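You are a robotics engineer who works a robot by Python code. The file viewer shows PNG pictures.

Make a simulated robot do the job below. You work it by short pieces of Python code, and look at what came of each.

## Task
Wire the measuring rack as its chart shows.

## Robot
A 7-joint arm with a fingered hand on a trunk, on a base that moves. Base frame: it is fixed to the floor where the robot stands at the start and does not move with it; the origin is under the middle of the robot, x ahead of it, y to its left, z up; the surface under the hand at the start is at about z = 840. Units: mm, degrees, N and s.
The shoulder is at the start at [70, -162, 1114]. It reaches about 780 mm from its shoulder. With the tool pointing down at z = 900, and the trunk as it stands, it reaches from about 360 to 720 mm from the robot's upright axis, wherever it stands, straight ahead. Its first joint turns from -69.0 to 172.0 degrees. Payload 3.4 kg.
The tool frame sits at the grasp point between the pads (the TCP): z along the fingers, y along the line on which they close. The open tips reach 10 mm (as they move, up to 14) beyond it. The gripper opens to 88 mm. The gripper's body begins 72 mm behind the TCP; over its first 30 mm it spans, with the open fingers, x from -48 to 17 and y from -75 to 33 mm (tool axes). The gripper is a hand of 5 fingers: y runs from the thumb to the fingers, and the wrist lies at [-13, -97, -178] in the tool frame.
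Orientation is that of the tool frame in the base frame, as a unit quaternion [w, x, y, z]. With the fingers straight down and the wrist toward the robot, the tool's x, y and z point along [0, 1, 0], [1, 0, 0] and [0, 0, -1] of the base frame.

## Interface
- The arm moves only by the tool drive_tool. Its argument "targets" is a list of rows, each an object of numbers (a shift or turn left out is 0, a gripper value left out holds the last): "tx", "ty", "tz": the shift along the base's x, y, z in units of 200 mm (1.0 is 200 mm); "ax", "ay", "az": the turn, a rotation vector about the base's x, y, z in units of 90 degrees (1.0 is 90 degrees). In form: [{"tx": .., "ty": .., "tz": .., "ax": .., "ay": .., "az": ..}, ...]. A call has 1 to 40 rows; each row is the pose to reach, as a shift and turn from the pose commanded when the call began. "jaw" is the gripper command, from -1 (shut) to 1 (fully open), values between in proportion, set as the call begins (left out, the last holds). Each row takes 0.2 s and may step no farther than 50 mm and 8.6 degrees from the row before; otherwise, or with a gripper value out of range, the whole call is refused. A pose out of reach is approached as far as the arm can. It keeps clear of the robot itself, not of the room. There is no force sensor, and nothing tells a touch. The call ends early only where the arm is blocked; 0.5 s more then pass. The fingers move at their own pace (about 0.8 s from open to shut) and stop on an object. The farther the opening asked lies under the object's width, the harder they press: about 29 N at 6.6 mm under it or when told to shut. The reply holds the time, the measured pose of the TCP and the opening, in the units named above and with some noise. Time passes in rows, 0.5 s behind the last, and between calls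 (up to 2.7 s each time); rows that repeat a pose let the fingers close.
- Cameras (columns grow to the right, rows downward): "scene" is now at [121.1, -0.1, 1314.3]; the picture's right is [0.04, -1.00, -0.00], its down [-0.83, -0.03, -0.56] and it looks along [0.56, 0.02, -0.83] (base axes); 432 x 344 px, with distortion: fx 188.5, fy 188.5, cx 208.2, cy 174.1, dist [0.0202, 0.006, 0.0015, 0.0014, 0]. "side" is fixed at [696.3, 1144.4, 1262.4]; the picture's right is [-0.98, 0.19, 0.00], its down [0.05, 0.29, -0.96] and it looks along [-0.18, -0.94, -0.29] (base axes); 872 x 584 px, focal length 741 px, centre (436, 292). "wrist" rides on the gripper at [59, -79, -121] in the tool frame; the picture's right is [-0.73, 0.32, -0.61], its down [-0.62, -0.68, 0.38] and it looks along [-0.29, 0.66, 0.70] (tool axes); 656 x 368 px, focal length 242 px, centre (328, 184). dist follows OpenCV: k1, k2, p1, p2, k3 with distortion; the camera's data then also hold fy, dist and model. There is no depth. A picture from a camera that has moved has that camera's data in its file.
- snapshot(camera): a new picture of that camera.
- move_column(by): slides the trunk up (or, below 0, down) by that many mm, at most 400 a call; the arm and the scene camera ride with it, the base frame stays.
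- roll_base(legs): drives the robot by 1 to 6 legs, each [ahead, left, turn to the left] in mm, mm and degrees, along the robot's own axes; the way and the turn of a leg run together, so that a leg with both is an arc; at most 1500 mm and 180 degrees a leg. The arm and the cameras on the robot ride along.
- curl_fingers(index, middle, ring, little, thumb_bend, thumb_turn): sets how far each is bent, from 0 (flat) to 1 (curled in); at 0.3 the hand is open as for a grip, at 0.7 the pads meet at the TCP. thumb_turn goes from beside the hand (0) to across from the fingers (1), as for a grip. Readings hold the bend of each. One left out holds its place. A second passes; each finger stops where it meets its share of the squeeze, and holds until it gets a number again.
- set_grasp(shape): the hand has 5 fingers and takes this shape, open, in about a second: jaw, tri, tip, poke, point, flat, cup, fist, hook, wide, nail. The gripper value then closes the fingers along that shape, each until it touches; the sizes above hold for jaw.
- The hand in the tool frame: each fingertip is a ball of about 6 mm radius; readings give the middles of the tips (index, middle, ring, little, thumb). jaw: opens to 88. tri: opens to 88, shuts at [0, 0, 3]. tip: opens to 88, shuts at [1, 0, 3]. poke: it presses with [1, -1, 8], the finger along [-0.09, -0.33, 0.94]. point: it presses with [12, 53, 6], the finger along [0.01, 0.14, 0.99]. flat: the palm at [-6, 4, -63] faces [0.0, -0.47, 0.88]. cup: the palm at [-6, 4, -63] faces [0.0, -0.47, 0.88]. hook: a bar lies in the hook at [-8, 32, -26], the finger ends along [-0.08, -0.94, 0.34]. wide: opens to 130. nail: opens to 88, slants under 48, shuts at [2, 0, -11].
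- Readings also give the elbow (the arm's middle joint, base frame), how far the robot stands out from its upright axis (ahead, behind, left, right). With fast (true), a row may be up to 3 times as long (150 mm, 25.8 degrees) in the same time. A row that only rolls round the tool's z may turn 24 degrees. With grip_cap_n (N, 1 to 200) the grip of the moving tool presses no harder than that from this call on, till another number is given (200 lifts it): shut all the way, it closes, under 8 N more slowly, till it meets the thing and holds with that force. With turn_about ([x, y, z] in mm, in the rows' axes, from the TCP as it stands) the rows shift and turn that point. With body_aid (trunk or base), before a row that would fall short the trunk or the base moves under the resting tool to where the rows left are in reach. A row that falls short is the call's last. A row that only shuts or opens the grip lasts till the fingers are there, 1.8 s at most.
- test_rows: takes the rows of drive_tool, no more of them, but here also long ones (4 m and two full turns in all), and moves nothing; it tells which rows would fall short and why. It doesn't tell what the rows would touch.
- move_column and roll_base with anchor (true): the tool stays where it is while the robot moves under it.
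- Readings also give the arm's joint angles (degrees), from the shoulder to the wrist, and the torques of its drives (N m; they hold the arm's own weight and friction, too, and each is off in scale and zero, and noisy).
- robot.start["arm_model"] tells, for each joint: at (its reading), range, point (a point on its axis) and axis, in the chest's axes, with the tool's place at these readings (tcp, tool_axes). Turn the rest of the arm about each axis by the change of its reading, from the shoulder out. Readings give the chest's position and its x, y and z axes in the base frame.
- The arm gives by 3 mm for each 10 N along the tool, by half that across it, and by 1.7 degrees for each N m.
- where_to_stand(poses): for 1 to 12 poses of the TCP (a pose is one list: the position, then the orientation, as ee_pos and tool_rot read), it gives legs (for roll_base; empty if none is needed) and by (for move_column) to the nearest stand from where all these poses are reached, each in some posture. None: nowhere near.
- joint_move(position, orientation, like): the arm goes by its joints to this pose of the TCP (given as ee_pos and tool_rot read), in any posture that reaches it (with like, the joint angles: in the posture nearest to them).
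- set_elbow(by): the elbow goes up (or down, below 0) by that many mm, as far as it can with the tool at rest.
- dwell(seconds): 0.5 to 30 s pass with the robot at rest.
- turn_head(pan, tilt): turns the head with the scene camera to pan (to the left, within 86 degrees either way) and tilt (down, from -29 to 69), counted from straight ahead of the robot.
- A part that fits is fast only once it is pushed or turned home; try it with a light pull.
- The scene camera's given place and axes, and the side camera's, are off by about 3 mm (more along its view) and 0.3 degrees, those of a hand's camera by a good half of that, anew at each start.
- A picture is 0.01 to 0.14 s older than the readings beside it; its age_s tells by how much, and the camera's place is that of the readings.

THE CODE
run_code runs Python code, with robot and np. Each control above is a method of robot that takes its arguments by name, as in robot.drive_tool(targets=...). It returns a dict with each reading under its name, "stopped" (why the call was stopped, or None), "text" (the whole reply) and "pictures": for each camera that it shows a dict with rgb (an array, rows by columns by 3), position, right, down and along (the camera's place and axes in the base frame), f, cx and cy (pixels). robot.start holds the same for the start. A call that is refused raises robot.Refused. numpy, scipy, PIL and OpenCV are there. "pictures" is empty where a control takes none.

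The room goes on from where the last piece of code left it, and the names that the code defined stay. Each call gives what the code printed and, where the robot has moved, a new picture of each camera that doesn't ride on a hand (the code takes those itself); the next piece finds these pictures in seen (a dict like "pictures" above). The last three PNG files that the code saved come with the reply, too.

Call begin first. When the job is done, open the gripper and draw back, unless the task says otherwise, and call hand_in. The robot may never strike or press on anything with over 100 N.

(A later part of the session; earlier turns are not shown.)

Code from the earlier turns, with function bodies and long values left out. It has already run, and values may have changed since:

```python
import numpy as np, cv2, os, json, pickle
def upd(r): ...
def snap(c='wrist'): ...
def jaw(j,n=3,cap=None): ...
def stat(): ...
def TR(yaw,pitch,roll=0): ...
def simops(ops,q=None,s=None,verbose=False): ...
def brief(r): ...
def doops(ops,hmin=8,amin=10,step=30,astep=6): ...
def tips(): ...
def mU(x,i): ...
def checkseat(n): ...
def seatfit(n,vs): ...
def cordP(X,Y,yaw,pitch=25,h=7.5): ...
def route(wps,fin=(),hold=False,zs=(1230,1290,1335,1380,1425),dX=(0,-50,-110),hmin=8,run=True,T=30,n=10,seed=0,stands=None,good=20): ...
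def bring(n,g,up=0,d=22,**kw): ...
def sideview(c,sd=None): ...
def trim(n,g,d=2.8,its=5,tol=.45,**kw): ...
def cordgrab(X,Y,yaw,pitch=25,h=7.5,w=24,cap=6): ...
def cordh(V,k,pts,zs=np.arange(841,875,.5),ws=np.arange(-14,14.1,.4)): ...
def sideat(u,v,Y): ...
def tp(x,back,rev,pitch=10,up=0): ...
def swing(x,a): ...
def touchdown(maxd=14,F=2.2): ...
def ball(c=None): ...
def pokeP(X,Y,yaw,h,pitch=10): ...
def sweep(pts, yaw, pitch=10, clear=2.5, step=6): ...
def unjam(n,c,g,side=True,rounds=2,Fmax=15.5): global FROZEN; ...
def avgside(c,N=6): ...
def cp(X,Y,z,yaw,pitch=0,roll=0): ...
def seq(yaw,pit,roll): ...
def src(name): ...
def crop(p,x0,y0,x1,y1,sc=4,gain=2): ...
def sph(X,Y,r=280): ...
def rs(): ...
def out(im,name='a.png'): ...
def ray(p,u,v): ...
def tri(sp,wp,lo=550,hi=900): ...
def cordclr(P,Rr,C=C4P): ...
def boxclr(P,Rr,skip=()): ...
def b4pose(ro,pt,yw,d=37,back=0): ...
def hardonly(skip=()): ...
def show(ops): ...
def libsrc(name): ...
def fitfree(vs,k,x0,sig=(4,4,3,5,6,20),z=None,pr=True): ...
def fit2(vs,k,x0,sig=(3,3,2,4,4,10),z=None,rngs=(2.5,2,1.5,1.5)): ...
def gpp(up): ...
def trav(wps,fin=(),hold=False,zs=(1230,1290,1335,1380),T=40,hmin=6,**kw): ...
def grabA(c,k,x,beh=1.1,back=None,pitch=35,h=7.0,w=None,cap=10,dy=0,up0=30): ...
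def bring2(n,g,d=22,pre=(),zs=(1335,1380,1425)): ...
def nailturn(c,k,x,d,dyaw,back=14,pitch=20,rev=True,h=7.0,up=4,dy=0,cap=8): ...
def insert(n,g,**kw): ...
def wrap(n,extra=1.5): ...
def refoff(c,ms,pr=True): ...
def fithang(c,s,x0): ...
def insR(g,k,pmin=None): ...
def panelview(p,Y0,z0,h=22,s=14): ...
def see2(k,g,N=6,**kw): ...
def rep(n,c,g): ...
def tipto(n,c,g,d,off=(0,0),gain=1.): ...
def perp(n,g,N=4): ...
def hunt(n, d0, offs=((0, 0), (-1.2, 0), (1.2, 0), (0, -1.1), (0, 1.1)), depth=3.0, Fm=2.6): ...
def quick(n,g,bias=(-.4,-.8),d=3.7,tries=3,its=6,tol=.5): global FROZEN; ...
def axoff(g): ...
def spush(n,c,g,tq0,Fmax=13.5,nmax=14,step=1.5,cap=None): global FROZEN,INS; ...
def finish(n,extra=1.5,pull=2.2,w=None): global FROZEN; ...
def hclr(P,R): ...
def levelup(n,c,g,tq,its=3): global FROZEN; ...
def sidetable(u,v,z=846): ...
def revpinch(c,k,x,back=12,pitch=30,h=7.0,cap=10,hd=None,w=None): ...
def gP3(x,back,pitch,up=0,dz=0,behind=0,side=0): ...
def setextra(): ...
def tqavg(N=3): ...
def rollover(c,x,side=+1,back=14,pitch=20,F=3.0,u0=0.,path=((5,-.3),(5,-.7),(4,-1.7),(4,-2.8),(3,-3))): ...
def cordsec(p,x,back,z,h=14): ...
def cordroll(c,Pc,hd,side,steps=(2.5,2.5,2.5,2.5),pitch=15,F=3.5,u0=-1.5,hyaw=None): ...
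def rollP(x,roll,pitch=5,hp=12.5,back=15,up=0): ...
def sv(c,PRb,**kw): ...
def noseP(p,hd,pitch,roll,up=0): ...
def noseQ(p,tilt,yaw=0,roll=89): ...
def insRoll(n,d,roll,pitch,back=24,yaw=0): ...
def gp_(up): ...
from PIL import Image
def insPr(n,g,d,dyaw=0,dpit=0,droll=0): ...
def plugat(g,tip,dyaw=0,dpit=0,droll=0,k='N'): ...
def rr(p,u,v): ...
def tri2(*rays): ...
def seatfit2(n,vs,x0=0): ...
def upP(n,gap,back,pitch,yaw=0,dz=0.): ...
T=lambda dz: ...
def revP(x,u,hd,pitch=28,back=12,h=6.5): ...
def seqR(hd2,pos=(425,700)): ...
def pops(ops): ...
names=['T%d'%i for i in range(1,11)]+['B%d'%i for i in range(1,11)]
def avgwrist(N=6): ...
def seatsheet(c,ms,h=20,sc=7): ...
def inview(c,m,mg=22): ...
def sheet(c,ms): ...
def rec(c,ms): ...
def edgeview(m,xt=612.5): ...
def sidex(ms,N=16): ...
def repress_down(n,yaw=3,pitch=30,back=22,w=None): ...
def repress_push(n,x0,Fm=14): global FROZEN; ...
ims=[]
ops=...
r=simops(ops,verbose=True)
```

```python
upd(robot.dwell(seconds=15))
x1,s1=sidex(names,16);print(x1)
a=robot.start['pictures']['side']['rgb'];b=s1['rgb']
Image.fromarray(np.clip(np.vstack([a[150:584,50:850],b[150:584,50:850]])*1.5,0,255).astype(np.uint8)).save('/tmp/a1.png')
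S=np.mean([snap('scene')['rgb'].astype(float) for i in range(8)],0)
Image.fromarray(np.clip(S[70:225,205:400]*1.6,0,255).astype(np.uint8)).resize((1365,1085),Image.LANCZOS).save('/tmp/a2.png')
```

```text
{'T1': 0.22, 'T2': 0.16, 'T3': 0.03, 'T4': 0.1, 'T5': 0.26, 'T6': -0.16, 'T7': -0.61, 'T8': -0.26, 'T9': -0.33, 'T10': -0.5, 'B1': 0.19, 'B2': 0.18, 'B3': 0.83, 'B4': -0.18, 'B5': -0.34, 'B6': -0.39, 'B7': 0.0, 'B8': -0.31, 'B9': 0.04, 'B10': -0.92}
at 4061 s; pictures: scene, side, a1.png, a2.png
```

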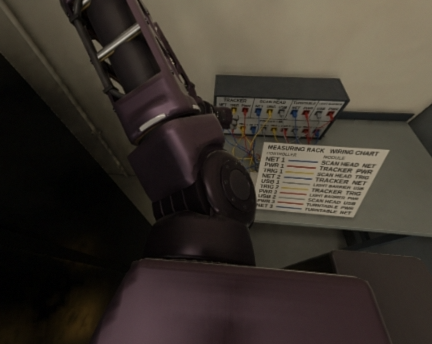

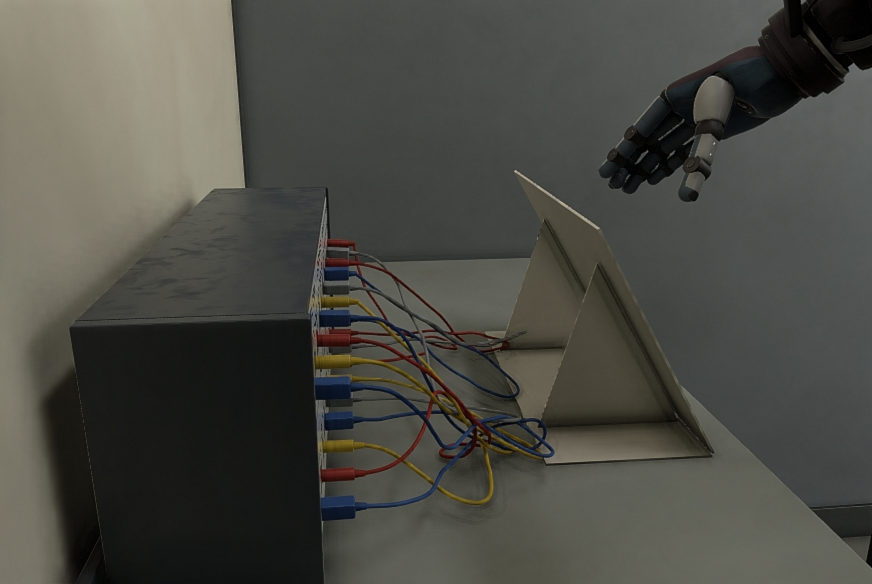

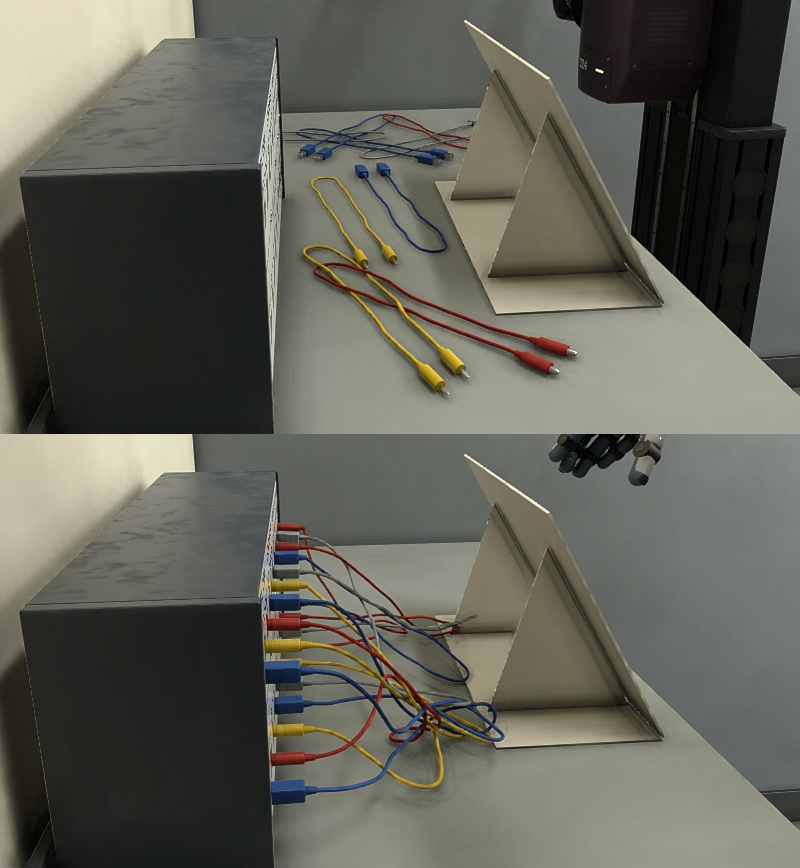

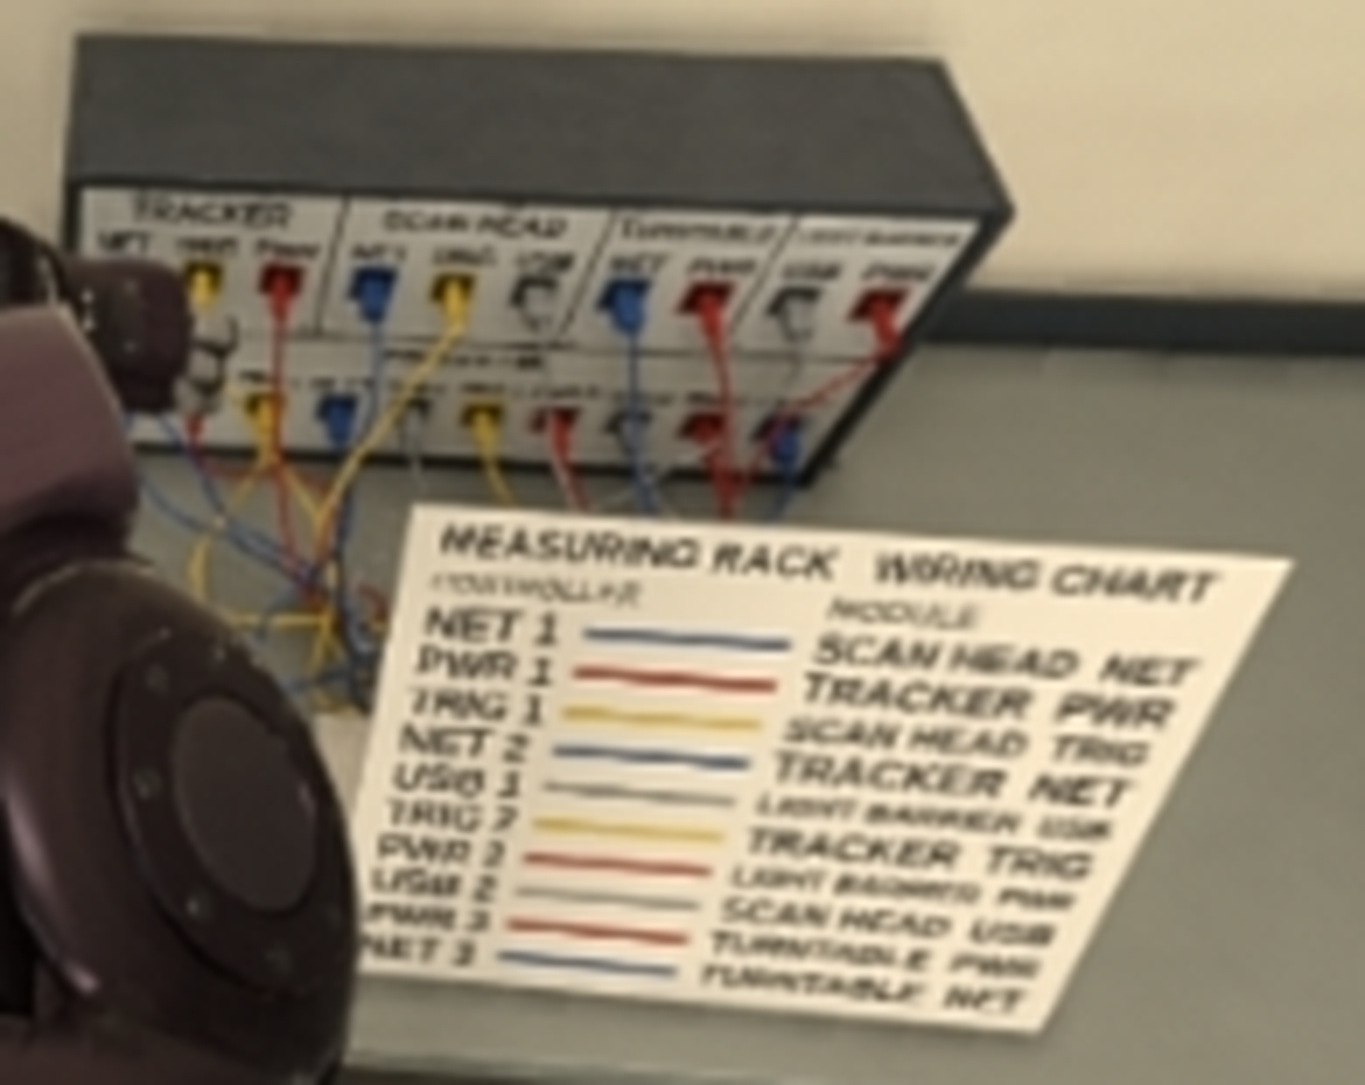

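Request:
hand_in()

```text
Handed in.
```

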